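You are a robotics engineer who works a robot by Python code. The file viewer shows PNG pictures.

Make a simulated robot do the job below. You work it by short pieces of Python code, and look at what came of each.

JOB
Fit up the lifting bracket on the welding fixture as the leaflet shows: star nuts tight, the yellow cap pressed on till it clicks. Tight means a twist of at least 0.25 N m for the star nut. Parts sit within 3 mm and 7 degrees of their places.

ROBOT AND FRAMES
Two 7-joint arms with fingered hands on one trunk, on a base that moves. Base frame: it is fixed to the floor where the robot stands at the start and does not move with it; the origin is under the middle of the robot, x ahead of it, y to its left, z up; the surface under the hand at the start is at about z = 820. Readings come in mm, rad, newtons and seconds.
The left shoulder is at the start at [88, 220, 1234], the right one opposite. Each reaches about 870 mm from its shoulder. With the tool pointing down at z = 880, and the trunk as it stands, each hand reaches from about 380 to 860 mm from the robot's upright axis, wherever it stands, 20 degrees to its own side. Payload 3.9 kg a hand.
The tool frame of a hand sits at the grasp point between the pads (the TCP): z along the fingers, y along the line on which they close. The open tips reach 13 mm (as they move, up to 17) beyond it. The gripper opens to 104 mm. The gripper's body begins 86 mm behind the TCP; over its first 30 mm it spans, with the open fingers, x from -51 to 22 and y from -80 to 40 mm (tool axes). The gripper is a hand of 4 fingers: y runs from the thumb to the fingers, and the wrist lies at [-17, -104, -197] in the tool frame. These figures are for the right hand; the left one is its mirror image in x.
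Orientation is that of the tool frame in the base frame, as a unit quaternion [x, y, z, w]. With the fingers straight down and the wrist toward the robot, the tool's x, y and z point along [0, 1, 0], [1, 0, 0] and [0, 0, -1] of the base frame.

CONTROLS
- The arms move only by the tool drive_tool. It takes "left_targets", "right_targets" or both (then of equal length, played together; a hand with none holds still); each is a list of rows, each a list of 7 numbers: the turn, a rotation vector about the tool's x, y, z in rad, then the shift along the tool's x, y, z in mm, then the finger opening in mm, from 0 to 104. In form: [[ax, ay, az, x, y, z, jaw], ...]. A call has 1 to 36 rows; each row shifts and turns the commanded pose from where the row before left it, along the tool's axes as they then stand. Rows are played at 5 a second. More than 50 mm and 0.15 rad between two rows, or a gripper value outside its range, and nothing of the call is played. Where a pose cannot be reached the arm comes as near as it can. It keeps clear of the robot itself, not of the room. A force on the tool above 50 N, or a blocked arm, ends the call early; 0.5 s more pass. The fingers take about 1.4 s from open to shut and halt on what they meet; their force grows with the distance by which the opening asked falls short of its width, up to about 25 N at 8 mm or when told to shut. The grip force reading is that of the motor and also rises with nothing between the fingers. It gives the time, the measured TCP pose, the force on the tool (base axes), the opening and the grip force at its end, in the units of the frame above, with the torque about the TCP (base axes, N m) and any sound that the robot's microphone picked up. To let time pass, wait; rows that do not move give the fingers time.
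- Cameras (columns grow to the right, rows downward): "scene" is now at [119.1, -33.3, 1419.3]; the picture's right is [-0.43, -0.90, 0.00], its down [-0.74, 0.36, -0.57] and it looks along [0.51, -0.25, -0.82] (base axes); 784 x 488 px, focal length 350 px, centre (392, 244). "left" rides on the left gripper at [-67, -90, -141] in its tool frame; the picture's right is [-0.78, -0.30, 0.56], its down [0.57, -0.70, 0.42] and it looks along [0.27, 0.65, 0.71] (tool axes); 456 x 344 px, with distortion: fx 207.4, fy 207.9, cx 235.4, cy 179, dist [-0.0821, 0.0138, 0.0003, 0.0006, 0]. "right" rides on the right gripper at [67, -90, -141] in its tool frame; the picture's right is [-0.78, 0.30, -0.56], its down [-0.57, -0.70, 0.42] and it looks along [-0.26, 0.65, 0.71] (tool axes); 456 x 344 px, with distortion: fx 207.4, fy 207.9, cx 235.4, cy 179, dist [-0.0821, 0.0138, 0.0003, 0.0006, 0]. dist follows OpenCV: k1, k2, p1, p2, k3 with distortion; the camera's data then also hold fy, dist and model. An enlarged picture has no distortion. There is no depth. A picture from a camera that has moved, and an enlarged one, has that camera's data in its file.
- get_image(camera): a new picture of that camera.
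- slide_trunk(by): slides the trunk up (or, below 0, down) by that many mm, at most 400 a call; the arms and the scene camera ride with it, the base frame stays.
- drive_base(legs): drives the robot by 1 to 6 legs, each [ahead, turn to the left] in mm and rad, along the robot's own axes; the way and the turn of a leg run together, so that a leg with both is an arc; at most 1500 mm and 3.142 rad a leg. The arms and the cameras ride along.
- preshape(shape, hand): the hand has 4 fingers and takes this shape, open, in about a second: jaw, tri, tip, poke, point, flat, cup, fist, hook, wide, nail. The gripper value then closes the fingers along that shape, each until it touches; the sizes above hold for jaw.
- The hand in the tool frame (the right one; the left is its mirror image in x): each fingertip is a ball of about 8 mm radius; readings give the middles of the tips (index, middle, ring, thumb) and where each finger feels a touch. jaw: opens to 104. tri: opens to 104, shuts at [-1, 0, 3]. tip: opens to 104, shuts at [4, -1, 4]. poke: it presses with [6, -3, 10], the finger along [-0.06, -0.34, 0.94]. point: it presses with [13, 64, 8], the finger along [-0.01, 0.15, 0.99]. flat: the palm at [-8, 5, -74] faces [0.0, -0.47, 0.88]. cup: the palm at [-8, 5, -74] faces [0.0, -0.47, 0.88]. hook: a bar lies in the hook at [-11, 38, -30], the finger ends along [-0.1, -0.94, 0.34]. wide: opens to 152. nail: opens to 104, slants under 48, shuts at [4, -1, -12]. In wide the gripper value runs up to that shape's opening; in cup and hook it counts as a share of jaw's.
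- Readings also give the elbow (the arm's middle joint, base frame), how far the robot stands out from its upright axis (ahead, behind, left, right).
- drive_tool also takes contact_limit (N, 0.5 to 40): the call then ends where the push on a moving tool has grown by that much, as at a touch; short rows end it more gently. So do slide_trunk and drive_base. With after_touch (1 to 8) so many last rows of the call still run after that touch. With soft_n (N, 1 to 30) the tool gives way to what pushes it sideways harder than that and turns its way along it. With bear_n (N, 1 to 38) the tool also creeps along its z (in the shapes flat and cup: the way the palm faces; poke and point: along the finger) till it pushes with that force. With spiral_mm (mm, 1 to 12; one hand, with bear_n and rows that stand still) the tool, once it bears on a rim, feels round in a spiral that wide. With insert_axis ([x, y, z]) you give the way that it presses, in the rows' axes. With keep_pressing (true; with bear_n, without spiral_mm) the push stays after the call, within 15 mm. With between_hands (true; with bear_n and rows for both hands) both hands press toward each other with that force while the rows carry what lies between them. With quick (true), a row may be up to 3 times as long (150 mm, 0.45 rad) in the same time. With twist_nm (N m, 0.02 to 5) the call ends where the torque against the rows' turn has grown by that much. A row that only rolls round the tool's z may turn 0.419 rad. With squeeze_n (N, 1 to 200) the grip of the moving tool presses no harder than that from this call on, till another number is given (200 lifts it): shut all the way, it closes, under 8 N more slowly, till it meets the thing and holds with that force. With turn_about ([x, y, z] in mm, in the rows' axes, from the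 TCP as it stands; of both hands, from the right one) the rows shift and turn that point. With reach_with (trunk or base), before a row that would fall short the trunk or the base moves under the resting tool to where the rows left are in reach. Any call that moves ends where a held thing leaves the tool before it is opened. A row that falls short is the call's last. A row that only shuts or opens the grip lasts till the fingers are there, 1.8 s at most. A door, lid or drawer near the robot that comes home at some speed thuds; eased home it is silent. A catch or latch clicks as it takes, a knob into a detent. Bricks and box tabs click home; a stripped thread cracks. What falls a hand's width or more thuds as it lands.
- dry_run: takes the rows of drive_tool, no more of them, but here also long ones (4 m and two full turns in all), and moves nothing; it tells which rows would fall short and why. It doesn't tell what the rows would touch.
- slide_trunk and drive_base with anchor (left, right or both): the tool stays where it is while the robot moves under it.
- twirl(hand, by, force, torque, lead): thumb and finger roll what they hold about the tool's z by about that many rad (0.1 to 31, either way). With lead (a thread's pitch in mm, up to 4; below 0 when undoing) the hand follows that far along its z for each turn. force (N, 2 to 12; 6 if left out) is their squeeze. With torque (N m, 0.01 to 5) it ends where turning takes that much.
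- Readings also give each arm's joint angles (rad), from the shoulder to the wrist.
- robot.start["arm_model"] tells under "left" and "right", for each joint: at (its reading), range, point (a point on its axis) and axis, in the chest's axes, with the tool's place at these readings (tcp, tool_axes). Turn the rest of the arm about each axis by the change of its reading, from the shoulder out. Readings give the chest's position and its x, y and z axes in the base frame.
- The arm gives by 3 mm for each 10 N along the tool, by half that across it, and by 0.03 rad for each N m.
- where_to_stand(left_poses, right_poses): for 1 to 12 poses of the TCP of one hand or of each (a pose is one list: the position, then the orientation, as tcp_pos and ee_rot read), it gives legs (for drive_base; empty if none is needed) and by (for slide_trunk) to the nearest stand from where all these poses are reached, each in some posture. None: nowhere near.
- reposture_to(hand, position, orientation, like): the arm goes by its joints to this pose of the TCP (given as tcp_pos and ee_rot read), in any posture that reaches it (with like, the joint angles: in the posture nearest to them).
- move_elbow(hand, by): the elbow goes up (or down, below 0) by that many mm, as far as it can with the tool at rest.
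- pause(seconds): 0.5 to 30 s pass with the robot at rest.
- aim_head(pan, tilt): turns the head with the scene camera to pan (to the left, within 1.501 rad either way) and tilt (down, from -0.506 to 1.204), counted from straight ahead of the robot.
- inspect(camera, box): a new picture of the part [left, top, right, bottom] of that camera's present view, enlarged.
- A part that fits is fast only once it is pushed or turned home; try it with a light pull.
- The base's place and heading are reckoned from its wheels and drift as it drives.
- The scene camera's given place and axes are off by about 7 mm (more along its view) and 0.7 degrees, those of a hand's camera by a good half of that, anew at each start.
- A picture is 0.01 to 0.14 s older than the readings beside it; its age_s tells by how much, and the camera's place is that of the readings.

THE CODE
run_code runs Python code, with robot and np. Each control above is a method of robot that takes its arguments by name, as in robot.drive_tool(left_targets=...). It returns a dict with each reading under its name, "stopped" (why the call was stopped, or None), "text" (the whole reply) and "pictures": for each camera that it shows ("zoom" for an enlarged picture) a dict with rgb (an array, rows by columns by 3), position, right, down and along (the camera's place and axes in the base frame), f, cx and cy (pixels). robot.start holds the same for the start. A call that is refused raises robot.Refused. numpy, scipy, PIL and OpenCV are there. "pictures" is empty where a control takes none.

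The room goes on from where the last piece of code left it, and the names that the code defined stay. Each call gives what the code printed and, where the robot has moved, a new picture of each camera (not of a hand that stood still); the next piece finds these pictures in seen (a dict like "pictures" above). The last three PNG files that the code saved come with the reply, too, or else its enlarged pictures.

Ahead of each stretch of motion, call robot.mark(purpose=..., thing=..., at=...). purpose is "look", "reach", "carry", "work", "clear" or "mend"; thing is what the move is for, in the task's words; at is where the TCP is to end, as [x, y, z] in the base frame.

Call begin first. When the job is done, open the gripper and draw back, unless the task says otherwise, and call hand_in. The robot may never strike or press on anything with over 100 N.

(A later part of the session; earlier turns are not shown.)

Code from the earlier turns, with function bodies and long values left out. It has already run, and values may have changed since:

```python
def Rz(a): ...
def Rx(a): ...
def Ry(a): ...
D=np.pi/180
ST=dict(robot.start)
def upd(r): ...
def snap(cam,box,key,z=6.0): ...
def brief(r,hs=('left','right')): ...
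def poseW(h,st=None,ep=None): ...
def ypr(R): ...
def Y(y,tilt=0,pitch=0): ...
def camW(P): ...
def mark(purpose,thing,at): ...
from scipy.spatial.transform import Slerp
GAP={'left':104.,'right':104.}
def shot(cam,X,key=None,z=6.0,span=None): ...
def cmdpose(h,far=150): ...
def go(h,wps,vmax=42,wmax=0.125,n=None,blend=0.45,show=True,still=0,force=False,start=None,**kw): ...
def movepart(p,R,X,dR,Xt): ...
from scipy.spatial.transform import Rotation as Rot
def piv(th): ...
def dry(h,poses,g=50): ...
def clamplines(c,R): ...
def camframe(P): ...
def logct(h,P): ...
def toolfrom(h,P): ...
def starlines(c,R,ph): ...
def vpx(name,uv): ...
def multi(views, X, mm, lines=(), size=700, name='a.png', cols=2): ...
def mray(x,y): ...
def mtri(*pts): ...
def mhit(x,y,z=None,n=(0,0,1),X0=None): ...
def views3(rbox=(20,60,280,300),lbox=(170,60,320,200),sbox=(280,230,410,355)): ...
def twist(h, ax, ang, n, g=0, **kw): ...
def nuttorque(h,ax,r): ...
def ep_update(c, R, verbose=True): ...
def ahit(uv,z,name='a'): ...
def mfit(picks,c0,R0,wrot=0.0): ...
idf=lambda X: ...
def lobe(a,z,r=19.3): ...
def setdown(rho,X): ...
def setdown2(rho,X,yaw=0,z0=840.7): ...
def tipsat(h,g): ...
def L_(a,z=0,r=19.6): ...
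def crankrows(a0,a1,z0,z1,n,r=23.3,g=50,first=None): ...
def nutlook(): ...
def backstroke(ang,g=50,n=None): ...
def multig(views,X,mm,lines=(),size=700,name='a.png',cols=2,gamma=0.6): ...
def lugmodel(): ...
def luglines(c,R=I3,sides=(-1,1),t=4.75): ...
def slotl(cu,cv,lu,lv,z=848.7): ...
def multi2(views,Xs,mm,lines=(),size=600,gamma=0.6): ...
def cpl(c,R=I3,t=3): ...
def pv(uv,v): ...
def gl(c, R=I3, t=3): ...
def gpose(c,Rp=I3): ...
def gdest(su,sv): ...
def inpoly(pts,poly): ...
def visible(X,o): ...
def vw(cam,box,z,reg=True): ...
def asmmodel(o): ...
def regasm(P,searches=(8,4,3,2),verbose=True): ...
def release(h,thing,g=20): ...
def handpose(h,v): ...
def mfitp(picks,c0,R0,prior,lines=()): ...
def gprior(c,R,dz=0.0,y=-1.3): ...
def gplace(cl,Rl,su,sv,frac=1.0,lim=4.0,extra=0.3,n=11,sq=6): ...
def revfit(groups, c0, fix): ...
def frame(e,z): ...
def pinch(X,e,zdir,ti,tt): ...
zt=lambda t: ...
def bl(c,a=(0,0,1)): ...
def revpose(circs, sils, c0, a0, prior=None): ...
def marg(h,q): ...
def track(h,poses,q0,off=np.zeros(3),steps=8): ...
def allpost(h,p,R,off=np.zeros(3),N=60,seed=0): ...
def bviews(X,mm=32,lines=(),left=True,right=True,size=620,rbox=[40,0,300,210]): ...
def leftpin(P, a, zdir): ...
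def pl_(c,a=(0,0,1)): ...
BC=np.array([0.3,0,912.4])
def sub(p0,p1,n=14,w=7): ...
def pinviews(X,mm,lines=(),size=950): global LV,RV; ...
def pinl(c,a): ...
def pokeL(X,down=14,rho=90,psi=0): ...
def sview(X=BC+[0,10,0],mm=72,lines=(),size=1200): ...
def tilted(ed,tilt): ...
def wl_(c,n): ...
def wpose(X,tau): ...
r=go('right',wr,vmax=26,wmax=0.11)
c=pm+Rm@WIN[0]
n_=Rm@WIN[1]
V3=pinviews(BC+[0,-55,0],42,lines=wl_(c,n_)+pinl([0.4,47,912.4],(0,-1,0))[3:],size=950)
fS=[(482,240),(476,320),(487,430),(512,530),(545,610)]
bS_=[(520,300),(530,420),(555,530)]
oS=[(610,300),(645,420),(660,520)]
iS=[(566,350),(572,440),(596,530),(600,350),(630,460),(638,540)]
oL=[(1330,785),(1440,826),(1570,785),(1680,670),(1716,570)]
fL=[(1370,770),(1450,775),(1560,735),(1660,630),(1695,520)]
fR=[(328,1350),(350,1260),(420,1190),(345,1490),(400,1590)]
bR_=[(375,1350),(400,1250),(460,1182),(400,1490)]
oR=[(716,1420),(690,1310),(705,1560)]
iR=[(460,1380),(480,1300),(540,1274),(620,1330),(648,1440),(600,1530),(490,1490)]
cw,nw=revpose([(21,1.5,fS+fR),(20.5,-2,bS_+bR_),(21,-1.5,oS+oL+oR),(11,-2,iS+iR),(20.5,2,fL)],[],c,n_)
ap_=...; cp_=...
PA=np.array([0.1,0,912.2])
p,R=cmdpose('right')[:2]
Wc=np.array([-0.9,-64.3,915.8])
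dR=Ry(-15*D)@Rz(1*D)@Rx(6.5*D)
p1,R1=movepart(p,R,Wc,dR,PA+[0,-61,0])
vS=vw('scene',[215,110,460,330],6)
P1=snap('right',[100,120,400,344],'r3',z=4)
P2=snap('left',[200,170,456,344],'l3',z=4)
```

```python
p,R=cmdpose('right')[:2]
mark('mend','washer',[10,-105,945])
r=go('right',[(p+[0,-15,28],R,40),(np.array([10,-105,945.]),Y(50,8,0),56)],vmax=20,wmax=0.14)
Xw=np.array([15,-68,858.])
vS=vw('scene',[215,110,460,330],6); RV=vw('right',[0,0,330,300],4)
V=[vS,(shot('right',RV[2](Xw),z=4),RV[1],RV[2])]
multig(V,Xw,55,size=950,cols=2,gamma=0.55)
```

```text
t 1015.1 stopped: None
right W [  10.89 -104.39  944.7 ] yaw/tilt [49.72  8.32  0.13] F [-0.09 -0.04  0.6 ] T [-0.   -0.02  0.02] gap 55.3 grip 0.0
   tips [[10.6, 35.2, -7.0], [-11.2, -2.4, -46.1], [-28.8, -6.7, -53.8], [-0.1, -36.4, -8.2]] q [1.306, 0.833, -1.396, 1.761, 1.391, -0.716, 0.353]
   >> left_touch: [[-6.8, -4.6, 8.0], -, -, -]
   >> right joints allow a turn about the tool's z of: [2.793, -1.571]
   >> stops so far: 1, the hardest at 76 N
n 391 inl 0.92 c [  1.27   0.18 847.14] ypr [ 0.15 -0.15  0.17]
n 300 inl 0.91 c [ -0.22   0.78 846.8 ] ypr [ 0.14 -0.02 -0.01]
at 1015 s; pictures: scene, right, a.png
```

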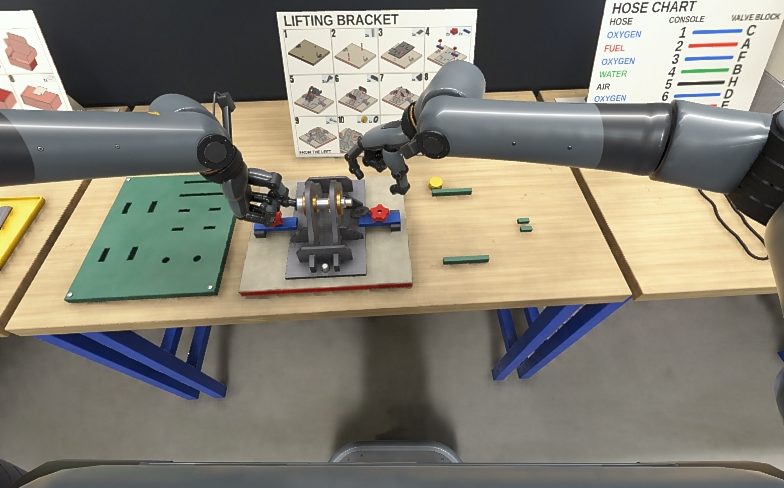

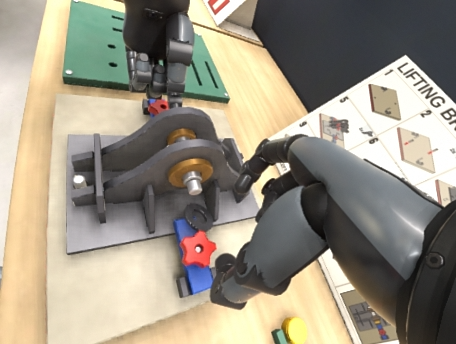

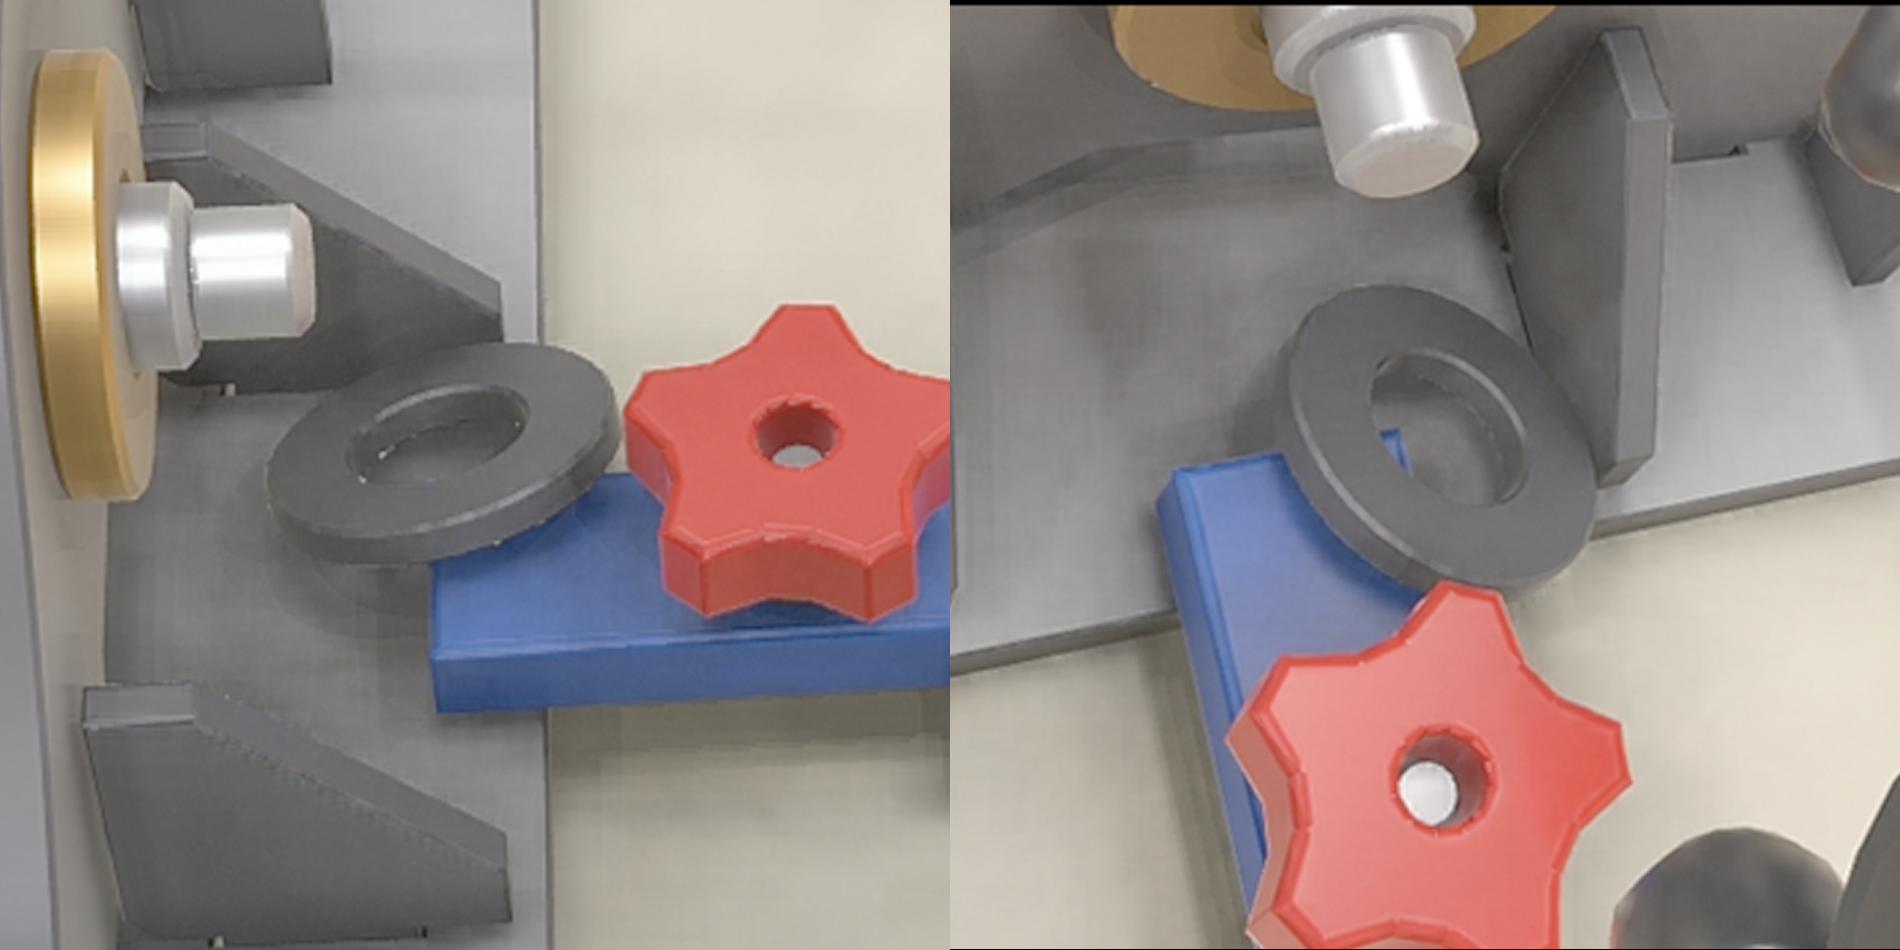

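```python
tS=[(272,490),(300,520),(380,534),(470,512),(560,470),(606,420)]; oS=[(290,420),(360,375),(450,348),(540,345),(600,375)]; bS_=[(300,552),(380,563),(490,543),(570,502)]
iS=[(347,452),(400,400),(480,384),(530,412),(490,458),(410,484)]
tR=[(1290,380),(1310,460),(1380,545),(1460,583)]; oR=[(1310,315),(1390,284),(1490,325),(1570,420),(1596,510),(1560,575)]; bR_=[(1275,390),(1290,480),(1360,565)]
iR=[(1370,395),(1410,348),(1490,385),(1530,460),(1480,505),(1410,470)]
cw,nw=revpose([(20.5,2,tS+tR),(21,1.5,oS+oR),(21,-1.5,bS_+bR_),(11,2,iS+iR)],[],Xw,(0.35,0.3,0.9))
print('low point',cw-2*nw+21*(np.cross(nw,np.cross(nw,[0,0,1]))/np.linalg.norm(np.cross(nw,[0,0,1]))))
print('clamp corners',mtri((432,657),(1172,470)),mtri((437,712),(1157,502)),mtri((432,562),(1402,430)))
print('gusset',mtri((500,315),(1618,487)),mtri((498,283),(1653,460)),mtri((205,160),(1628,120)),mtri((145,160),(1600,38)))
print('nut lobes',[np.round(mtri(a,b)[0],1) for a,b in (((630,410),(1450,585)),((645,375),(1495,592)),((780,307),(1617,728)),((832,307),(1628,780)),((665,538),(1285,660)),((703,562),(1258,702)))])
multig(V,Xw,55,lines=wl_(cw,-nw),size=700,cols=2,gamma=0.55)
```

```text
c [ 16.9 -64.6 860.5] a [0.34 0.18 0.92] rms 0.43 max 0.85
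low point [ 33.42 -56.05 850.61]
clamp corners (array([-14.01, -63.12, 861.48]), array([0.03, 0.03])) (array([-13.23, -62.83, 850.19]), array([0.06, 0.06])) (array([ 18.51, -59.35, 840.91]), array([2.93, 2.93]))
gusset (array([ 40.2 , -72.13, 855.53]), array([1.31, 1.31])) (array([ 43.91, -71.28, 857.94]), array([0.3, 0.3])) (array([ 38.18, -39.8 , 888.13]), array([0.05, 0.05])) (array([ 33.08, -33.36, 895.35]), array([0.9, 0.9]))
nut lobes [array([  5.9, -86.6, 879.4]), array([ 10.1, -88.5, 880.3]), array([  19.6, -104.4,  879.6]), array([  18.6, -110.1,  880.4]), array([-12.2, -90.1, 878.7]), array([-15.9, -93.8, 879.1])]
at 1015 s; pictures: a.png
```

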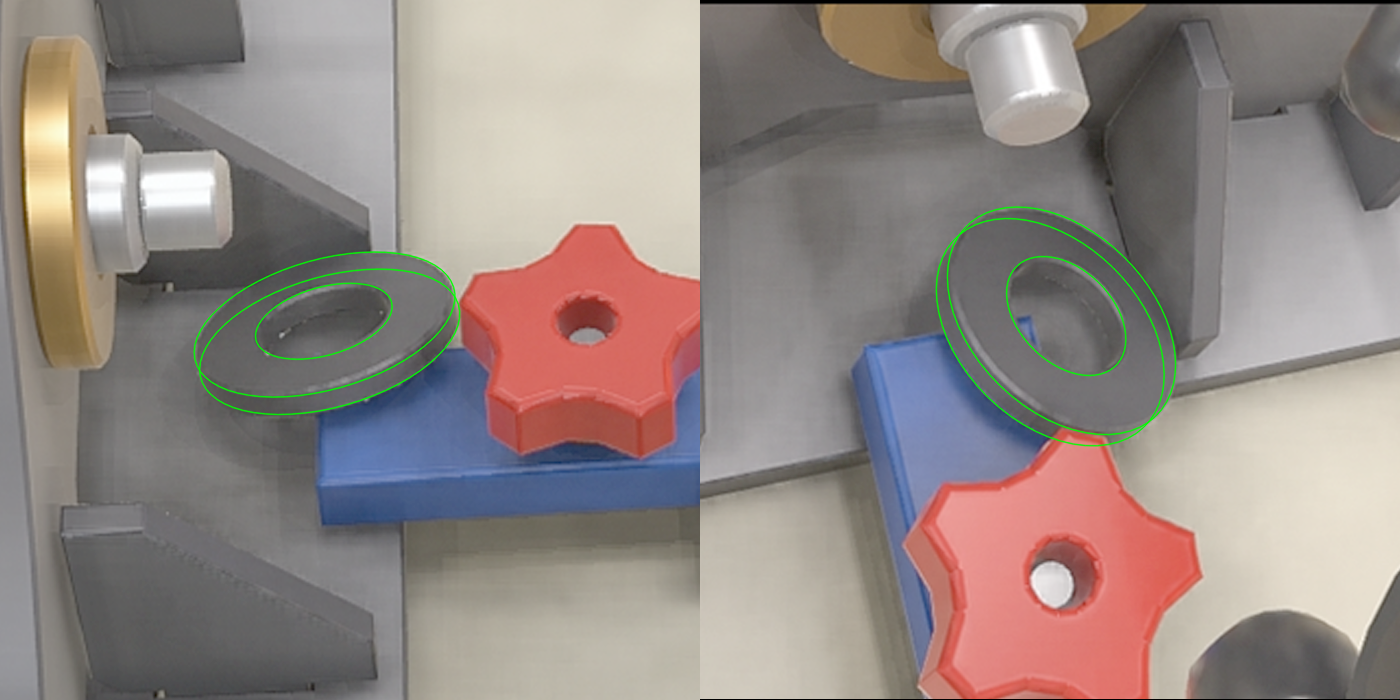

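```python
def sdbox(P,lo,hi):
    d=np.maximum(np.array(lo)-P,P-np.array(hi)); return np.linalg.norm(np.maximum(d,0),axis=-1)+np.minimum(d.max(-1),0)
def sdcyl(P,ax,c,r,lo,hi):
    o=[k for k in range(3) if k!=ax]; dr=np.linalg.norm(P[:,o]-np.array(c),axis=1)-r; da=np.maximum(lo-P[:,ax],P[:,ax]-hi)
    d=np.c_[dr,da]; return np.linalg.norm(np.maximum(d,0),axis=1)+np.minimum(d.max(1),0)
def sdgus(P,u0):
    nrm=np.array([-31.7,32.])/np.hypot(31.7,32); ds=(P[:,1:]-[-40,888.7])@nrm
    d2=np.maximum(ds,sdbox(P[:,1:],[-72,840],[-27,888.7])); d=np.c_[d2,np.abs(P[:,0]-u0)-3]
    return np.linalg.norm(np.maximum(d,0),axis=1)+np.minimum(d.max(1),0)
lob=[(8,-87.5),(19,-107),(-14,-92),(-16.5,-114.5),(4,-124)]
def obst(P):
    O={'plate':sdbox(P,[-120,-75,830],[120,75,848.7]),'fix':P[:,2]-840.7,'lug':sdbox(P,[-48,-27,840],[48,27,954]),'lug2':sdbox(P,[-110,-27,840],[110,27,890]),
       'flange':sdcyl(P,1,[0,912.3],24,-35.5,-27),'sh':sdcyl(P,1,[0,912.2],10,-42,-27),'stub':sdcyl(P,1,[0,912.2],7,-54.3,-27),
       'gF':sdgus(P,40),'gN':sdgus(P,-40),'clamp':sdbox(P,[-13.5,-145,840],[12,-63,861.5]),
       'nut':np.min([sdcyl(P,2,[0,-105],14.5,840,880.7)]+[sdcyl(P,2,np.array([0,-105])+(np.array(l)-[0,-105])*0.8,4.5,840,880.7) for l in lob],axis=0),
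       'cpF':sdbox(P,[85,-60,840],[91,60,893]),'cpN':sdbox(P,[-91,-60,840],[-85,60,893])}
    return O
def handpts(ti,tt):
    ti=np.array(ti,float); tt=np.array(tt,float)
    ch={'idx':[(ti,8),(ti+[1,6,-16],9),(ti+[1.5,11,-39],10.5),([11,25,-80],12)],'thb':[(tt,8),(tt+[0,-9,-16],9.5),(tt+[0,-16,-44],12),([-5,-45,-90],20)],
        'mid':[([-11,-4,-46],8),([-11,6,-31],9),([-11,29,-33],10.5),([-11,25,-80],12)],'rng':[([-30,-7,-54],8),([-34,3,-38],9),([-40,27,-37],10.5),([-36,25,-80],12)],
        'palm':[([-25,-10,-100],27),([0,-40,-110],25),([-17,-104,-197],50)],'cam':[([67,-90,-141],28),([50,-95,-160],20)]}
    P=[];r=[];nm=[]
    for k,c_ in ch.items():
        for (a,ra),(b,rb) in zip(c_[:-1],c_[1:]):
            for t in np.linspace(0,1,6): P.append((1-t)*np.array(a,float)+t*np.array(b,float)); r.append((1-t)*ra+t*rb); nm.append(k)
    return np.array(P),np.array(r),nm
def clear(p,R,HP):
    P,r,nm=HP; O=obst(p+P@R.T); out=[]
    for k,d in O.items(): d=d-r; i=np.argmin(d); out.append((round(float(d[i]),1),k,nm[i]))
    return sorted(out)
ti50,tt50=[9.9,31,4.1],[0,-32.5,3.2]; HP=handpts(ti50,tt50)
CW,NW=cw.copy(),nw.copy(); res=[]
for ph in range(90,360+90,10):
    e=Rz(ph*D)@[1,0,0]; e=e-np.array([0,0,1])*(e@NW)/NW[2]; e/=np.linalg.norm(e); xs=np.cross(e,-NW)
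    for th in range(-10,75,5):
        zd=-NW*np.cos(th*D)-xs*np.sin(th*D)
        for off in (0,2):
            p,R=pinch(CW+off*NW,e,zd,ti50,tt50); cl=clear(p,R,HP); res.append((cl[0][0],ph%360,th,off,cl[:3],ypr(R).round()))
res.sort(key=lambda x:-x[0])
for x in res[:22]: print(x)
```

```text
(0.1, 150, 65, 2, [(0.1, 'gF', 'thb'), (0.2, 'plate', 'thb'), (1.9, 'stub', 'mid')], array([126., -41., -26.]))
(0.1, 150, 70, 2, [(0.1, 'gF', 'thb'), (0.2, 'plate', 'thb'), (4.8, 'stub', 'mid')], array([123., -46., -29.]))
(-0.6, 140, 70, 0, [(-0.6, 'stub', 'mid'), (4.0, 'plate', 'thb'), (5.0, 'gF', 'thb')], array([117., -46., -24.]))
(-0.9, 150, 60, 0, [(-0.9, 'plate', 'thb'), (-0.7, 'stub', 'mid'), (0.3, 'gF', 'thb')], array([129., -37., -24.]))
(-0.9, 150, 65, 0, [(-0.9, 'plate', 'thb'), (0.3, 'gF', 'thb'), (2.3, 'stub', 'mid')], array([126., -41., -26.]))
(-0.9, 150, 70, 0, [(-0.9, 'plate', 'thb'), (0.3, 'gF', 'thb'), (4.0, 'stub', 'rng')], array([123., -46., -29.]))
(-1.1, 150, 60, 2, [(-1.1, 'stub', 'mid'), (0.1, 'gF', 'thb'), (0.2, 'plate', 'thb')], array([129., -37., -24.]))
(-1.6, 140, 70, 2, [(-1.6, 'stub', 'mid'), (4.6, 'gF', 'thb'), (4.9, 'plate', 'thb')], array([117., -46., -24.]))
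(-3.4, 160, 50, 2, [(-3.4, 'gF', 'thb'), (-3.1, 'plate', 'thb'), (-2.0, 'stub', 'mid')], array([140., -29., -24.]))
(-3.4, 160, 55, 2, [(-3.4, 'gF', 'thb'), (-3.1, 'plate', 'thb'), (1.4, 'stub', 'mid')], array([138., -33., -26.]))
(-3.4, 160, 60, 2, [(-3.4, 'gF', 'thb'), (-3.1, 'plate', 'thb'), (4.7, 'stub', 'mid')], array([135., -38., -29.]))
(-3.4, 160, 65, 2, [(-3.4, 'gF', 'thb'), (-3.1, 'plate', 'thb'), (4.9, 'fix', 'thb')], array([132., -42., -32.]))
(-3.8, 150, 55, 0, [(-3.8, 'stub', 'mid'), (-0.9, 'plate', 'thb'), (0.3, 'gF', 'thb')], array([131., -32., -22.]))
(-3.9, 140, 65, 0, [(-3.9, 'stub', 'mid'), (4.0, 'plate', 'thb'), (4.4, 'sh', 'rng')], array([120., -41., -21.]))
(-4.2, 150, 55, 2, [(-4.2, 'stub', 'mid'), (0.1, 'gF', 'thb'), (0.2, 'plate', 'thb')], array([131., -32., -22.]))
(-4.4, 170, 45, 2, [(-4.4, 'plate', 'thb'), (-3.4, 'gF', 'thb'), (-1.4, 'flange', 'rng')], array([150., -26., -26.]))
(-4.4, 170, 50, 2, [(-4.4, 'plate', 'thb'), (-3.4, 'gF', 'thb'), (3.0, 'stub', 'mid')], array([147., -31., -28.]))
(-4.4, 170, 55, 2, [(-4.4, 'plate', 'thb'), (-3.4, 'gF', 'thb'), (3.6, 'fix', 'thb')], array([145., -35., -31.]))
(-4.4, 170, 60, 2, [(-4.4, 'plate', 'thb'), (-3.4, 'gF', 'thb'), (3.6, 'fix', 'thb')], array([141., -39., -33.]))
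(-4.4, 170, 65, 2, [(-4.4, 'plate', 'thb'), (-3.4, 'gF', 'thb'), (-2.8, 'fix', 'cam')], array([138., -43., -36.]))
(-4.5, 130, 70, 0, [(-4.5, 'stub', 'mid'), (0.9, 'nut', 'thb'), (1.0, 'gN', 'idx')], array([112., -46., -18.]))
(-4.5, 140, 65, 2, [(-4.5, 'stub', 'mid'), (4.6, 'gF', 'thb'), (4.9, 'plate', 'thb')], array([120., -41., -21.]))
at 1015 s; pictures: none, as the robot has not moved
```

```python
res=[]
for ph in range(-90,20,5):
    e=Rz(ph*D)@[1,0,0]; e=e-np.array([0,0,1])*(e@NW)/NW[2]; e/=np.linalg.norm(e); xs=np.cross(e,-NW)
    for th in range(-70,20,5):
        zd=-NW*np.cos(th*D)-xs*np.sin(th*D)
        for off in (1,):
            p,R=pinch(CW+off*NW,e,zd,ti50,tt50); cl=clear(p,R,HP); res.append((cl[0][0],ph,th,off,cl[:3],ypr(R).round()))
res.sort(key=lambda x:-x[0])
for x in res[:14]: print(x)
print('least lean')
for th in (-20,-25,-30,-35,-40):
    print([x for x in res if x[2]==th][0])
```

```text
(-2.2, -30, -30, 1, [(-2.2, 'nut', 'rng'), (-0.4, 'plate', 'idx'), (-0.3, 'stub', 'thb')], array([-41.,   9.,  14.]))
(-2.5, -25, -30, 1, [(-2.5, 'plate', 'idx'), (-1.9, 'gF', 'idx'), (-1.3, 'nut', 'rng')], array([-37.,  10.,  15.]))
(-2.5, -25, -25, 1, [(-2.5, 'plate', 'idx'), (-1.9, 'gF', 'idx'), (-1.6, 'stub', 'thb')], array([-35.,   5.,  14.]))
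(-2.9, -35, -30, 1, [(-2.9, 'sh', 'thb'), (-2.4, 'nut', 'rng'), (-1.4, 'flange', 'thb')], array([-46.,   8.,  12.]))
(-3.2, -30, -25, 1, [(-3.2, 'sh', 'thb'), (-2.2, 'stub', 'thb'), (-0.4, 'plate', 'idx')], array([-40.,   4.,  13.]))
(-3.3, -25, -20, 1, [(-3.3, 'sh', 'thb'), (-3.2, 'stub', 'thb'), (-2.5, 'plate', 'idx')], array([-34.,   0.,  14.]))
(-4.0, -20, -30, 1, [(-4.0, 'plate', 'idx'), (-3.6, 'gF', 'idx'), (-0.9, 'nut', 'rng')], array([-32.,  11.,  17.]))
(-4.0, -20, -25, 1, [(-4.0, 'plate', 'idx'), (-3.6, 'gF', 'idx'), (-1.5, 'stub', 'thb')], array([-31.,   6.,  16.]))
(-4.0, -20, -20, 1, [(-4.0, 'plate', 'idx'), (-3.6, 'gF', 'idx'), (-2.8, 'stub', 'thb')], array([-30.,   1.,  15.]))
(-4.0, -20, -15, 1, [(-4.0, 'plate', 'idx'), (-4.0, 'stub', 'thb'), (-3.6, 'gF', 'idx')], array([-28.,  -4.,  15.]))
(-4.7, -15, -35, 1, [(-4.7, 'plate', 'idx'), (-4.2, 'nut', 'rng'), (-4.1, 'gF', 'idx')], array([-30.,  16.,  20.]))
(-4.7, -15, -30, 1, [(-4.7, 'plate', 'idx'), (-4.1, 'gF', 'idx'), (-0.3, 'nut', 'rng')], array([-28.,  12.,  19.]))
(-4.7, -15, -25, 1, [(-4.7, 'plate', 'idx'), (-4.1, 'gF', 'idx'), (-0.3, 'stub', 'thb')], array([-27.,   7.,  18.]))
(-4.7, -15, -20, 1, [(-4.7, 'plate', 'idx'), (-4.1, 'gF', 'idx'), (-2.5, 'stub', 'thb')], array([-25.,   2.,  17.]))
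least lean
(-3.3, -25, -20, 1, [(-3.3, 'sh', 'thb'), (-3.2, 'stub', 'thb'), (-2.5, 'plate', 'idx')], array([-34.,   0.,  14.]))
(-2.5, -25, -25, 1, [(-2.5, 'plate', 'idx'), (-1.9, 'gF', 'idx'), (-1.6, 'stub', 'thb')], array([-35.,   5.,  14.]))
(-2.2, -30, -30, 1, [(-2.2, 'nut', 'rng'), (-0.4, 'plate', 'idx'), (-0.3, 'stub', 'thb')], array([-41.,   9.,  14.]))
(-4.7, -15, -35, 1, [(-4.7, 'plate', 'idx'), (-4.2, 'nut', 'rng'), (-4.1, 'gF', 'idx')], array([-30.,  16.,  20.]))
(-5.9, -5, -40, 1, [(-5.9, 'plate', 'idx'), (-3.6, 'gF', 'idx'), (-2.7, 'nut', 'rng')], array([-24.,  23.,  25.]))
at 1015 s; pictures: none, as the robot has not moved
```

```python
ti16,tt16=[8,14.5,4.2],[0,-16.7,3.2]
def handpts2(ti,tt):
    P,r,nm=handpts(ti,tt); ti=np.array(ti,float); tt=np.array(tt,float)
    P2=[];r2=[];n2=[]
    for k,c_ in {'idx':[(ti,8),(ti+[1,7,-15.5],9),(ti+[2.5,17,-37],10.5),([11,25,-80],12)],'thb':[(tt,8),(tt+[0,-10,-15],9.5),(tt+[0,-19,-46],12),([-5,-45,-90],20)]}.items():
        for (a,ra),(b,rb) in zip(c_[:-1],c_[1:]):
            for t in np.linspace(0,1,6): P2.append((1-t)*np.array(a,float)+t*np.array(b,float)); r2.append((1-t)*ra+t*rb); n2.append(k)
    k=[i for i,x in enumerate(nm) if x not in('idx','thb')]
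    return np.r_[P2,P[k]],np.r_[r2,r[k]],n2+[nm[i] for i in k]
HP2=handpts2(ti16,tt16); res=[]
for ph in range(-90,-10,10):
  o=Rz(ph*D)@[1,0,0]; o=o-np.array([0,0,1])*(o@NW)/NW[2]; o/=np.linalg.norm(o)
  for who in ('idx_in','thb_in'):
    e=-o if who=='idx_in' else o; xs=np.cross(e,-NW)
    for th in range(-50,65,5):
        zd=-NW*np.cos(th*D)-xs*np.sin(th*D)
        p,R=pinch(CW+1.0*NW+17*o,e,zd,ti16,tt16); cl=clear(p,R,HP2)
        cl2=clear(p,R,(HP2[0][3:],HP2[1][3:],HP2[2][3:]))
        P_=np.array([i for i in range(len(HP2[1])) if i not in (0,1,2,18,19,20)]); cl2=clear(p,R,(HP2[0][P_],HP2[1][P_],[HP2[2][i] for i in P_]))
        res.append((cl2[0][0],ph,who,th,cl[:2],cl2[:2],ypr(R).round()))
res.sort(key=lambda x:-x[0])
for w in ('idx_in','thb_in'):
    for x in [x for x in res if x[2]==w][:12]: print(x)
```

```text
(1.5, -30, 'idx_in', 35, [(-2.3, 'clamp', 'idx'), (-0.2, 'plate', 'thb')], [(1.5, 'clamp', 'idx'), (2.4, 'lug', 'rng')], array([132., -12., -18.]))
(1.3, -40, 'idx_in', 35, [(-2.5, 'clamp', 'idx'), (1.3, 'stub', 'idx')], [(1.3, 'stub', 'idx'), (1.4, 'clamp', 'idx')], array([123., -11., -14.]))
(1.3, -20, 'idx_in', 40, [(-4.2, 'plate', 'thb'), (-2.7, 'gF', 'thb')], [(1.3, 'clamp', 'idx'), (3.1, 'plate', 'thb')], array([139., -17., -24.]))
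(1.2, -30, 'idx_in', 40, [(-2.5, 'clamp', 'idx'), (-0.2, 'plate', 'thb')], [(1.2, 'clamp', 'idx'), (6.9, 'lug', 'rng')], array([131., -16., -20.]))
(1.0, -40, 'idx_in', 40, [(-2.7, 'clamp', 'idx'), (3.4, 'stub', 'idx')], [(1.0, 'clamp', 'idx'), (3.4, 'stub', 'idx')], array([122., -16., -16.]))
(0.9, -20, 'idx_in', 45, [(-4.2, 'plate', 'thb'), (-2.7, 'gF', 'thb')], [(0.9, 'clamp', 'idx'), (3.1, 'plate', 'thb')], array([137., -22., -26.]))
(0.8, -30, 'idx_in', 45, [(-2.6, 'clamp', 'idx'), (-0.2, 'plate', 'thb')], [(0.8, 'clamp', 'idx'), (6.7, 'stub', 'mid')], array([129., -21., -22.]))
(0.8, -20, 'idx_in', 35, [(-4.2, 'plate', 'thb'), (-2.7, 'gF', 'thb')], [(0.8, 'lug', 'rng'), (1.7, 'clamp', 'idx')], array([141., -13., -22.]))
(0.7, -40, 'idx_in', 45, [(-2.8, 'clamp', 'idx'), (4.6, 'plate', 'idx')], [(0.7, 'clamp', 'idx'), (5.0, 'stub', 'mid')], array([121., -20., -17.]))
(0.5, -50, 'idx_in', 45, [(-3.0, 'clamp', 'idx'), (1.5, 'stub', 'idx')], [(0.5, 'clamp', 'idx'), (1.5, 'stub', 'idx')], array([113., -20., -13.]))
(0.4, -20, 'idx_in', 50, [(-4.2, 'plate', 'thb'), (-2.7, 'gF', 'thb')], [(0.4, 'clamp', 'idx'), (2.5, 'nut', 'idx')], array([135., -26., -28.]))
(0.3, -30, 'idx_in', 50, [(-2.8, 'clamp', 'idx'), (-0.2, 'plate', 'thb')], [(0.3, 'clamp', 'idx'), (5.2, 'nut', 'idx')], array([127., -25., -24.]))
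(0.1, -20, 'thb_in', -30, [(-4.2, 'plate', 'idx'), (-2.7, 'gF', 'idx')], [(0.1, 'nut', 'rng'), (1.4, 'clamp', 'thb')], array([-38.,   9.,  17.]))
(-1.1, -20, 'thb_in', -25, [(-4.2, 'plate', 'idx'), (-2.7, 'gF', 'idx')], [(-1.1, 'stub', 'thb'), (1.4, 'clamp', 'thb')], array([-36.,   5.,  16.]))
(-2.1, -20, 'thb_in', -35, [(-4.2, 'plate', 'idx'), (-2.7, 'gF', 'idx')], [(-2.1, 'nut', 'rng'), (1.2, 'clamp', 'thb')], array([-40.,  14.,  19.]))
(-2.5, -30, 'thb_in', -30, [(-2.6, 'clamp', 'thb'), (-2.5, 'stub', 'thb')], [(-2.5, 'stub', 'thb'), (0.5, 'nut', 'rng')], array([-47.,   8.,  13.]))
(-3.5, -30, 'thb_in', -35, [(-3.5, 'nut', 'rng'), (-2.7, 'clamp', 'thb')], [(-3.5, 'nut', 'rng'), (0.8, 'stub', 'thb')], array([-48.,  12.,  15.]))
(-3.6, -20, 'thb_in', -20, [(-4.2, 'plate', 'idx'), (-3.6, 'stub', 'thb')], [(-3.6, 'stub', 'thb'), (1.5, 'clamp', 'thb')], array([-35.,  -0.,  14.]))
(-3.8, -30, 'thb_in', -10, [(-3.8, 'sh', 'thb'), (-3.8, 'stub', 'thb')], [(-3.8, 'sh', 'thb'), (-3.8, 'stub', 'thb')], array([-42., -11.,   9.]))
(-3.8, -20, 'thb_in', -40, [(-4.2, 'plate', 'idx'), (-3.8, 'nut', 'rng')], [(-3.8, 'nut', 'rng'), (1.0, 'clamp', 'thb')], array([-41.,  18.,  20.]))
(-4.0, -20, 'thb_in', -10, [(-4.2, 'plate', 'idx'), (-4.0, 'stub', 'thb')], [(-4.0, 'stub', 'thb'), (-0.9, 'sh', 'thb')], array([-32.,  -9.,  12.]))
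(-4.4, -20, 'thb_in', -5, [(-4.4, 'flange', 'thb'), (-4.2, 'plate', 'idx')], [(-4.4, 'flange', 'thb'), (-3.8, 'sh', 'thb')], array([-31., -14.,  11.]))
(-4.5, -20, 'thb_in', -45, [(-4.5, 'nut', 'rng'), (-4.2, 'plate', 'idx')], [(-4.5, 'nut', 'rng'), (0.7, 'clamp', 'thb')], array([-43.,  23.,  22.]))
(-4.7, -40, 'thb_in', -35, [(-4.7, 'nut', 'rng'), (-4.3, 'stub', 'thb')], [(-4.7, 'nut', 'rng'), (-4.3, 'stub', 'thb')], array([-57.,  12.,  11.]))
at 1015 s; pictures: none, as the robot has not moved
```

```python
def wgrip(ph,th,off=0.3,ti=ti50,tt=tt50):
    e=Rz(ph*D)@[1,0,0]; e=e-np.array([0,0,1])*(e@NW)/NW[2]; e/=np.linalg.norm(e); xs=np.cross(e,-NW)
    return pinch(CW+off*NW,e,-NW*np.cos(th*D)-xs*np.sin(th*D),ti,tt)
res=[]
for ph in range(132,156,2):
    for th in range(60,100,3):
        p,R=wgrip(ph,th); cl=clear(p,R,HP); res.append((cl[0][0],ph,th,cl[:5],ypr(R).round()))
res.sort(key=lambda x:-x[0])
for x in res[:10]: print(x)
p,R=wgrip(*res[0][1:3]); print(p,R)
print(track('right',[poseW('right'),(p+[-10,-30,70],R),(p,R)],ST['right_joint angles']))
print(dry('right',[(p+[-10,-30,70],R),(p,R)],50))
```

```text
(2.2, 144, 72, [(2.2, 'plate', 'thb'), (2.3, 'stub', 'rng'), (3.1, 'gF', 'thb'), (6.1, 'fix', 'cam'), (6.6, 'gN', 'idx')], array([118., -47., -27.]))
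(1.5, 142, 72, [(1.5, 'stub', 'rng'), (3.2, 'plate', 'thb'), (4.0, 'gF', 'thb'), (5.9, 'gN', 'idx'), (6.6, 'fix', 'thb')], array([117., -47., -26.]))
(1.2, 140, 75, [(1.2, 'stub', 'rng'), (1.9, 'fix', 'cam'), (4.1, 'plate', 'thb'), (4.3, 'gN', 'idx'), (4.9, 'gF', 'thb')], array([114., -50., -27.]))
(1.2, 146, 69, [(1.2, 'plate', 'thb'), (2.2, 'gF', 'thb'), (2.2, 'stub', 'mid'), (5.8, 'fix', 'thb'), (8.0, 'clamp', 'idx')], array([121., -45., -26.]))
(1.2, 146, 72, [(1.2, 'plate', 'thb'), (2.2, 'gF', 'thb'), (3.1, 'stub', 'rng'), (4.0, 'fix', 'cam'), (7.1, 'nut', 'mid')], array([119., -47., -28.]))
(1.0, 144, 69, [(1.0, 'stub', 'mid'), (2.2, 'plate', 'thb'), (3.1, 'gF', 'thb'), (6.2, 'fix', 'thb'), (7.3, 'gN', 'idx')], array([120., -45., -25.]))
(0.6, 140, 72, [(0.6, 'stub', 'mid'), (4.1, 'plate', 'thb'), (4.9, 'gF', 'thb'), (5.2, 'gN', 'idx'), (7.0, 'fix', 'thb')], array([116., -47., -25.]))
(0.3, 138, 75, [(0.3, 'stub', 'rng'), (3.3, 'gN', 'idx'), (3.9, 'fix', 'cam'), (5.1, 'plate', 'thb'), (5.8, 'gF', 'thb')], array([113., -50., -25.]))
(0.3, 146, 66, [(0.3, 'stub', 'mid'), (1.2, 'plate', 'thb'), (2.2, 'gF', 'thb'), (5.8, 'fix', 'thb'), (7.7, 'sh', 'rng')], array([123., -42., -25.]))
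(0.2, 148, 66, [(0.2, 'plate', 'thb'), (1.2, 'gF', 'thb'), (1.6, 'stub', 'mid'), (5.4, 'fix', 'thb'), (7.6, 'clamp', 'idx')], array([124., -42., -26.]))
[ 18.07 -65.08 866.87] [[-0.6  -0.72  0.36]
 [-0.32  0.62  0.71]
 [-0.74  0.31 -0.6 ]]
[(array([ 0.85,  0.64, -0.78,  1.4 ,  2.22, -1.12, -2.21]), True, np.float64(0.6393198616479343), np.float64(0.4606898129818639)), (array([ 0.86,  0.45, -0.82,  1.13,  2.18, -1.14, -2.37]), True, np.float64(0.6291068184390571), np.float64(1.1223632534459356))]
every row is in reach
at 1015 s; pictures: scene
```

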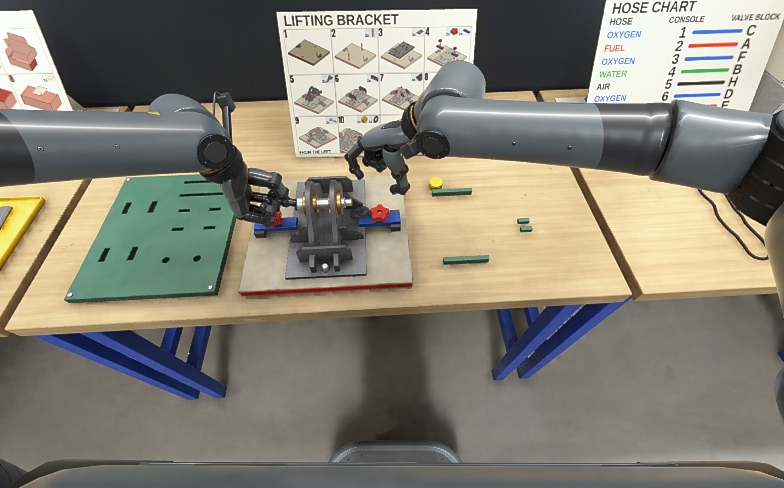

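```python
_ob=obst
def obst(P):
    O=_ob(P); O['fix']=sdbox(P,[-150,-165,800],[150,165,840.7]); O['tab']=P[:,2]-820.3; return O
res=[]
for ph in range(132,156,2):
    for th in range(66,105,3):
        p,R=wgrip(ph,th); cl=clear(p,R,HP); res.append((cl[0][0],ph,th,cl[:5],ypr(R).round()))
res.sort(key=lambda x:-x[0])
for x in res[:5]: print(x)
pG,RG=wgrip(*res[0][1:3])
pA=pG+[2,-38,42]; print(clear(pA,RG,HP)[:4])
p0,R0=cmdpose('right')[:2]; sl=Slerp([0,1],Rot.from_matrix([R0,RG]))
print([clear((1-t)*p0+t*pA,sl(t).as_matrix(),HP)[0] for t in np.linspace(0,1,6)])
```

```text
(3.2, 142, 78, [(3.2, 'plate', 'thb'), (3.4, 'stub', 'rng'), (4.0, 'gF', 'thb'), (4.4, 'gN', 'idx'), (4.9, 'nut', 'mid')], array([113., -53., -30.]))
(3.2, 142, 81, [(3.2, 'plate', 'thb'), (3.5, 'nut', 'mid'), (3.6, 'gN', 'idx'), (3.7, 'tab', 'cam'), (4.0, 'gF', 'thb')], array([110., -55., -33.]))
(2.6, 140, 81, [(2.6, 'gN', 'idx'), (3.9, 'stub', 'rng'), (4.0, 'nut', 'mid'), (4.1, 'plate', 'thb'), (4.9, 'gF', 'thb')], array([110., -55., -31.]))
(2.3, 140, 78, [(2.3, 'stub', 'rng'), (3.5, 'gN', 'idx'), (4.1, 'plate', 'thb'), (4.9, 'gF', 'thb'), (5.3, 'nut', 'mid')], array([112., -53., -29.]))
(2.2, 142, 75, [(2.2, 'stub', 'rng'), (3.2, 'plate', 'thb'), (4.0, 'gF', 'thb'), (5.1, 'gN', 'idx'), (6.3, 'nut', 'mid')], array([115., -50., -28.]))
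[(20.7, 'stub', 'idx'), (20.8, 'nut', 'idx'), (33.0, 'sh', 'idx'), (38.8, 'clamp', 'idx')]
[(29.9, 'stub', 'idx'), (23.8, 'stub', 'idx'), (17.9, 'stub', 'idx'), (14.2, 'stub', 'idx'), (15.7, 'stub', 'idx'), (20.7, 'stub', 'idx')]
at 1015 s; pictures: scene
```

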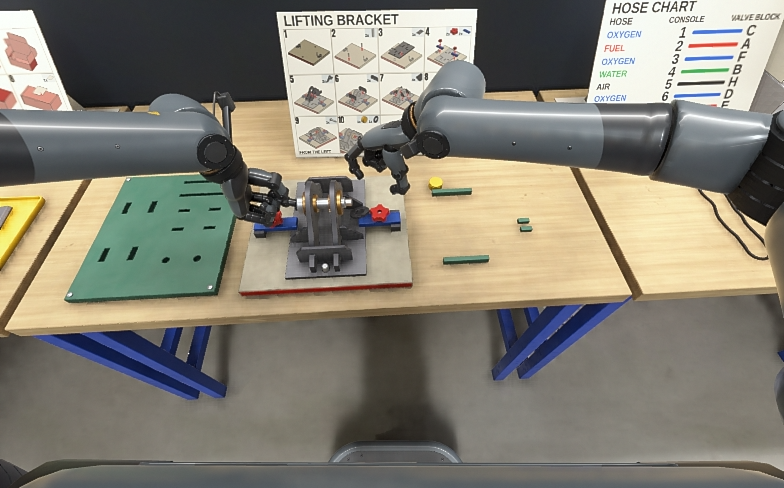

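```python
pG,RG=wgrip(142,77); pA=pG+[2,-38,42]
mark('mend','washer',pG)
r=upd(robot.preshape(shape='tip',hand='right')); GAP['right']=104
r=go('right',[(pA+[0,-8,14],sl(0.7).as_matrix(),56),(pA,RG,50)],vmax=20,wmax=0.13,still=1)
vS=vw('scene',[215,110,470,330],6); RV=vw('right',[0,0,456,344],4); LV=vw('left',[0,0,456,344],4)
def hl(p,R,HPx=None):
    ti,tt=np.array(ST['right_fingertips'])[[0,3]]
    ch=[[ti,ti+[1,6,-16],ti+[1.5,11,-39],[11,25,-80]],[tt,tt+[0,-9,-16],tt+[0,-16,-44],[-5,-45,-90]],[[-11,-4,-46],[-11,6,-31],[-11,29,-33],[-11,25,-80]],[[-30,-7,-54],[-34,3,-38],[-40,27,-37],[-36,25,-80]]]
    return [p+np.array(c_,float)@R.T for c_ in ch]
pm,Rm=poseW('right')
multig([(vS[0],idf,idf),(RV[0],idf,idf),(LV[0],idf,idf)],pm+Rm@[-8,0,-25],75,lines=hl(pm,Rm),size=950,cols=2,gamma=0.55)
```

```text
t 1019.6 stopped: None
right W [  19.37 -102.21  910.  ] yaw/tilt [113.49 -51.78 -29.49] F [0.99 0.49 0.1 ] T [-0.03 -0.01  0.  ] gap 50.8 grip 0.0
   tips [[10.2, 31.3, 4.4], [-11.9, -3.6, -44.7], [-28.8, -6.7, -53.8], [0.0, -35.4, 2.1]] q [0.759, 0.578, -0.716, 1.326, 2.182, -1.115, -2.349]
   >> left_touch: [[-6.3, -3.6, 7.8], -, -, -]
   >> right joints allow a turn about the tool's z of: [2.269, -6.283]
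   >> stops so far: 1, the hardest at 76 N
n 387 inl 0.93 c [  1.38   0.2  847.02] ypr [ 0.17 -0.12  0.2 ]
n 190 inl 0.99 c [  0.36  -0.77 848.57] ypr [-0.08  0.04  0.11]
n 243 inl 0.91 c [  1.23  -1.19 846.67] ypr [ 0.25 -0.63 -0.04]
at 1020 s; pictures: scene, right, a.png
```

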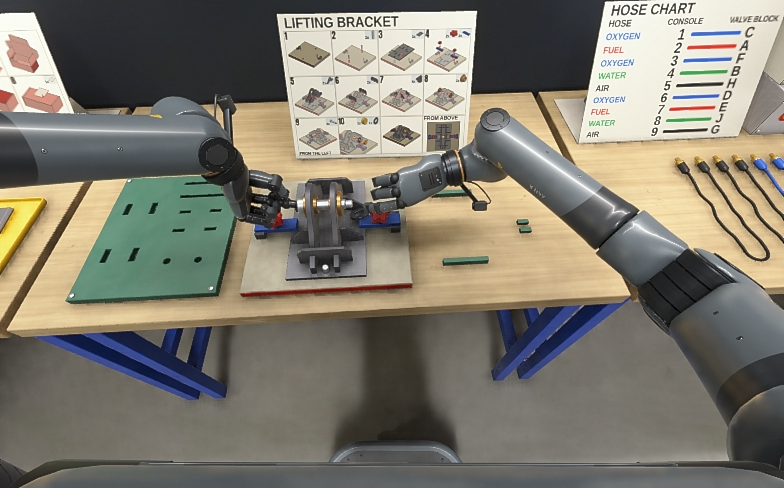

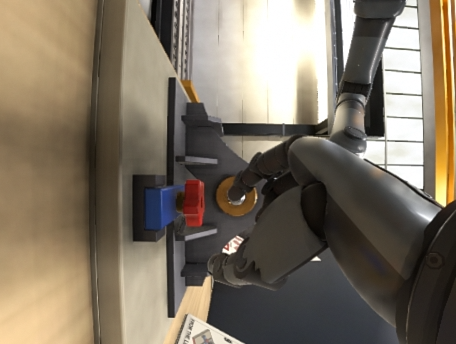

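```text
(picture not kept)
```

```python
def joint(obs,w):
    A_=np.zeros((3,3)); b_=np.zeros(3); rs=[]
    for (x,y),sgn in obs:
        o,d=mray(x,y); o=o-sgn*w*Rm[:,0]; M=np.eye(3)-np.outer(d,d); A_+=M; b_+=M@o; rs.append((M,o))
    X=np.linalg.solve(A_,b_); return (Rm.T@(X-pm)).round(1),np.round([np.linalg.norm(M@(X-o)) for M,o in rs],1)
print('iDIP',joint([((281,635),-1),((1303,258),1),((216,1320),-1)],9))
print('iPIP',joint([((378,631),-1),((1385,175),1)],10))
print('mPIP',joint([((345,468),-1),((1452,298),1)],10))
print('tIP',joint([((668,1323),-1),((1208,688),1)],9.5))
for yy in (28,32,36): print('rPIP cap',Rm.T@(mhit(360,317,n=Rm[:,1],X0=pm+Rm@[0,yy,0])-pm))
print('MCP i,m,r',[(Rm.T@(mhit(x,y,n=Rm[:,1],X0=pm+Rm@[0,30,0])-pm)).round() for x,y in ((665,647),(600,503),(585,340))])
print('cam box',[(Rm.T@(X-pm)).round() for X in [np.array(camW(RV[0])['position'])]])
```

```text
iDIP (array([ 11.8,  36.6, -10. ]), array([1.1, 1.5, 0.5]))
iPIP (array([ 12.1,  40. , -34.7]), array([1.4, 1.4]))
mPIP (array([-10.6,  31.3, -29.6]), array([0.8, 0.8]))
tIP (array([  2. , -43.1, -17.8]), array([0.1, 0.1]))
rPIP cap [-41.35  28.   -38.34]
rPIP cap [-42.18  32.   -42.24]
rPIP cap [-43.01  36.   -46.14]
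MCP i,m,r [array([ 13.,  30., -80.]), array([-10.,  30., -76.]), array([-34.,  30., -82.])]
cam box [array([  70.,  -88., -143.])]
at 1020 s; pictures: none, as the robot has not moved
```

```python
def handpts(ti,tt):
    ti=np.array(ti,float); tt=np.array(tt,float); A=lambda *x:np.array(x,float)
    iD,iP,tI=ti+[1.6,5.3,-14.4],ti+[2,8.7,-39],tt+[2,-8,-20]; tM=tt+[2,-15,-48]
    ch={'idx':[(ti,8),(iD,8.3),(iP,9.5),([13,28,-80],11)],'thb':[(tt,8),(tI,9),(tM,12),([-5,-45,-90],20)],
        'mid':[([-11.5,-4,-45],8),([-11,7,-29],8.3),([-10.6,31.3,-29.6],9.5),([-10,28,-76],11)],'rng':[([-29,-7,-54],8),([-30,3,-37],8.3),([-32,27,-37],9.5),([-34,26,-82],11)],
        'palm':[([-25,-10,-100],27),([0,-40,-110],25),([-17,-104,-197],50)],'cam':[([72,-93,-148],25),([50,-95,-160],18)]}
    P=[];r=[];nm=[]
    for k,c_ in ch.items():
        for (a,ra),(b,rb) in zip(c_[:-1],c_[1:]):
            for t in np.linspace(0,1,7): P.append((1-t)*np.array(a,float)+t*np.array(b,float)); r.append((1-t)*ra+t*rb); nm.append(k)
    for k,J,rr,w in (('iD',iD,9,9),('iP',iP,10,10),('tI',tI,10,9.5),('tM',tM,12.5,12),('mD',A(-11,7,-29),9,9),('mP',A(-10.6,31.3,-29.6),10,10),('rD',A(-30,3,-37),9,9),('rP',A(-32,27,-37),10,10)):
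        for s in (-1,0,1):
            for t in np.arange(12)*np.pi/6: P.append(J+[s*w,rr*np.cos(t),rr*np.sin(t)]); r.append(0); nm.append(k)
    for k,X in (('iN',ti+[0,2.5,8.5]),('tN',tt+[0,-1,9])): P.append(X); r.append(1); nm.append(k)
    return np.array(P),np.array(r),nm
tiO,ttO=[10,30.3,4.3],[0,-33.5,2.5]; HP=handpts(tiO,ttO)
tiC,ttC=[9.2,24.5,4.2],[0,-28.5,3]
res=[]
for ph in range(134,154,2):
    for th in range(66,96,3):
        p,R=wgrip(ph,th,0.3,tiC,ttC); cl=clear(p,R,HP); res.append((cl[0][0],ph,th,cl[:6],ypr(R).round()))
res.sort(key=lambda x:-x[0])
for x in res[:8]: print(x)
```

```text
(1.8, 140, 78, [(1.8, 'stub', 'mP'), (2.4, 'nut', 'tI'), (3.8, 'plate', 'tN'), (4.7, 'gN', 'idx'), (5.3, 'gF', 'thb'), (5.5, 'clamp', 'tM')], array([111., -52., -30.]))
(1.7, 142, 78, [(1.7, 'stub', 'mP'), (2.4, 'nut', 'mD'), (2.6, 'plate', 'tN'), (4.4, 'gF', 'thb'), (5.3, 'gN', 'iD'), (6.1, 'fix', 'thb')], array([112., -52., -32.]))
(1.4, 144, 78, [(1.4, 'plate', 'tN'), (1.5, 'stub', 'mP'), (2.2, 'nut', 'mD'), (3.5, 'gF', 'thb'), (5.0, 'gN', 'iD'), (5.7, 'fix', 'thb')], array([113., -52., -33.]))
(1.3, 140, 81, [(1.3, 'nut', 'mD'), (2.7, 'stub', 'mP'), (3.7, 'plate', 'tN'), (3.8, 'clamp', 'tM'), (3.9, 'gN', 'idx'), (5.3, 'gF', 'thb')], array([108., -55., -33.]))
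(1.1, 142, 81, [(1.1, 'nut', 'mD'), (2.6, 'plate', 'tN'), (2.8, 'stub', 'mP'), (3.6, 'tab', 'cam'), (4.4, 'clamp', 'tM'), (4.4, 'gF', 'thb')], array([109., -55., -34.]))
(1.0, 138, 78, [(1.0, 'nut', 'tI'), (1.1, 'stub', 'rng'), (3.2, 'gN', 'iP'), (4.8, 'clamp', 'tM'), (4.9, 'plate', 'tN'), (6.2, 'gF', 'thb')], array([110., -52., -29.]))
(0.9, 144, 81, [(0.9, 'nut', 'mD'), (1.4, 'plate', 'tN'), (1.6, 'tab', 'cam'), (2.9, 'stub', 'mP'), (3.5, 'gF', 'thb'), (4.7, 'gN', 'iD')], array([110., -54., -36.]))
(0.8, 138, 81, [(0.8, 'nut', 'tI'), (2.2, 'gN', 'iP'), (2.6, 'clamp', 'tM'), (2.9, 'stub', 'mP'), (4.9, 'plate', 'tN'), (6.1, 'gF', 'thb')], array([107., -55., -31.]))
at 1020 s; pictures: none, as the robot has not moved
```

```python
_ob2=obst
def obstW(P):
    O=_ob2(P); h=(P-CW)@NW; rr=np.linalg.norm(P-CW-np.outer(h,NW),axis=1); d=np.c_[rr-21,np.abs(h)-2]
    O['washer']=np.linalg.norm(np.maximum(d,0),axis=1)+np.minimum(d.max(1),0); return O
obst=obstW
pG,RG=wgrip(141,77.5,0.3,tiC,ttC); print(pG,ypr(RG),clear(pG,RG,HP)[:7])
res=[]
for az in range(180,400,10):
    for el in range(10,91,10):
        d=np.array([np.cos(az*D)*np.cos(el*D),np.sin(az*D)*np.cos(el*D),np.sin(el*D)])
        cs=[clear(pG+d*s,RG,HP)[0] for s in (2,4,7,10,14,18,24,30,40,50)]; res.append((min(cs)[0],sum(min(c_[0],5) for c_ in cs),az,el,[c_[0] for c_ in cs],min(cs)))
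res.sort(key=lambda x:(-x[0],-x[1]))
for x in res[:8]: print(x)
```

```text
[ 16.66 -64.77 866.95] [111.62 -51.63 -30.57] [(1.6, 'stub', 'mP'), (2.7, 'nut', 'mD'), (2.8, 'washer', 'thb'), (3.2, 'plate', 'tN'), (4.9, 'gF', 'thb'), (5.2, 'gN', 'idx'), (6.3, 'clamp', 'tM')]
(1.5, 29.8, 250, 20, [1.5, 1.7, 2.0, 1.8, 3.2, 3.4, 4.7, 4.2, 5.5, 2.3], (1.5, 'stub', 'mP'))
(1.2, 32.6, 250, 30, [1.3, 1.2, 2.2, 1.7, 2.6, 4.4, 4.8, 4.4, 5.0, 7.1], (1.2, 'stub', 'mP'))
(0.9, 29.4, 260, 30, [1.1, 0.9, 2.1, 1.9, 2.1, 2.8, 4.9, 7.8, 5.3, 3.6], (0.9, 'stub', 'mP'))
(0.7, 30.2, 250, 40, [1.0, 0.7, 2.2, 1.8, 2.1, 3.6, 5.0, 4.6, 4.2, 7.8], (0.7, 'stub', 'mP'))
(0.3, 34.3, 260, 40, [0.8, 0.3, 2.4, 2.7, 3.4, 4.7, 7.3, 8.6, 9.5, 11.8], (0.3, 'stub', 'mP'))
(0.3, 28.0, 250, 50, [0.8, 0.3, 1.4, 2.1, 1.7, 2.4, 4.3, 5.0, 5.4, 9.7], (0.3, 'stub', 'mP'))
(0.3, 18.3, 270, 30, [0.8, 0.6, 1.2, 0.6, 0.3, 0.8, 2.5, 5.1, 3.3, 3.2], (0.3, 'washer', 'idx'))
(0.3, 15.1, 250, 10, [1.8, 1.4, 1.9, 1.7, 1.4, 0.3, 1.4, 2.2, 1.6, 1.4], (0.3, 'clamp', 'idx'))
at 1020 s; pictures: none, as the robot has not moved
```

```python
V=[vS,(shot('right',RV[2](CW),z=6),RV[1],RV[2])]
multig(V,CW,36,lines=wl_(CW,-NW)[:2],size=900,cols=2,gamma=0.45,name='b.png')
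multig(V,CW,36,lines=[],size=900,cols=2,gamma=0.45)
```

```text
at 1020 s; pictures: b.png, a.png
```

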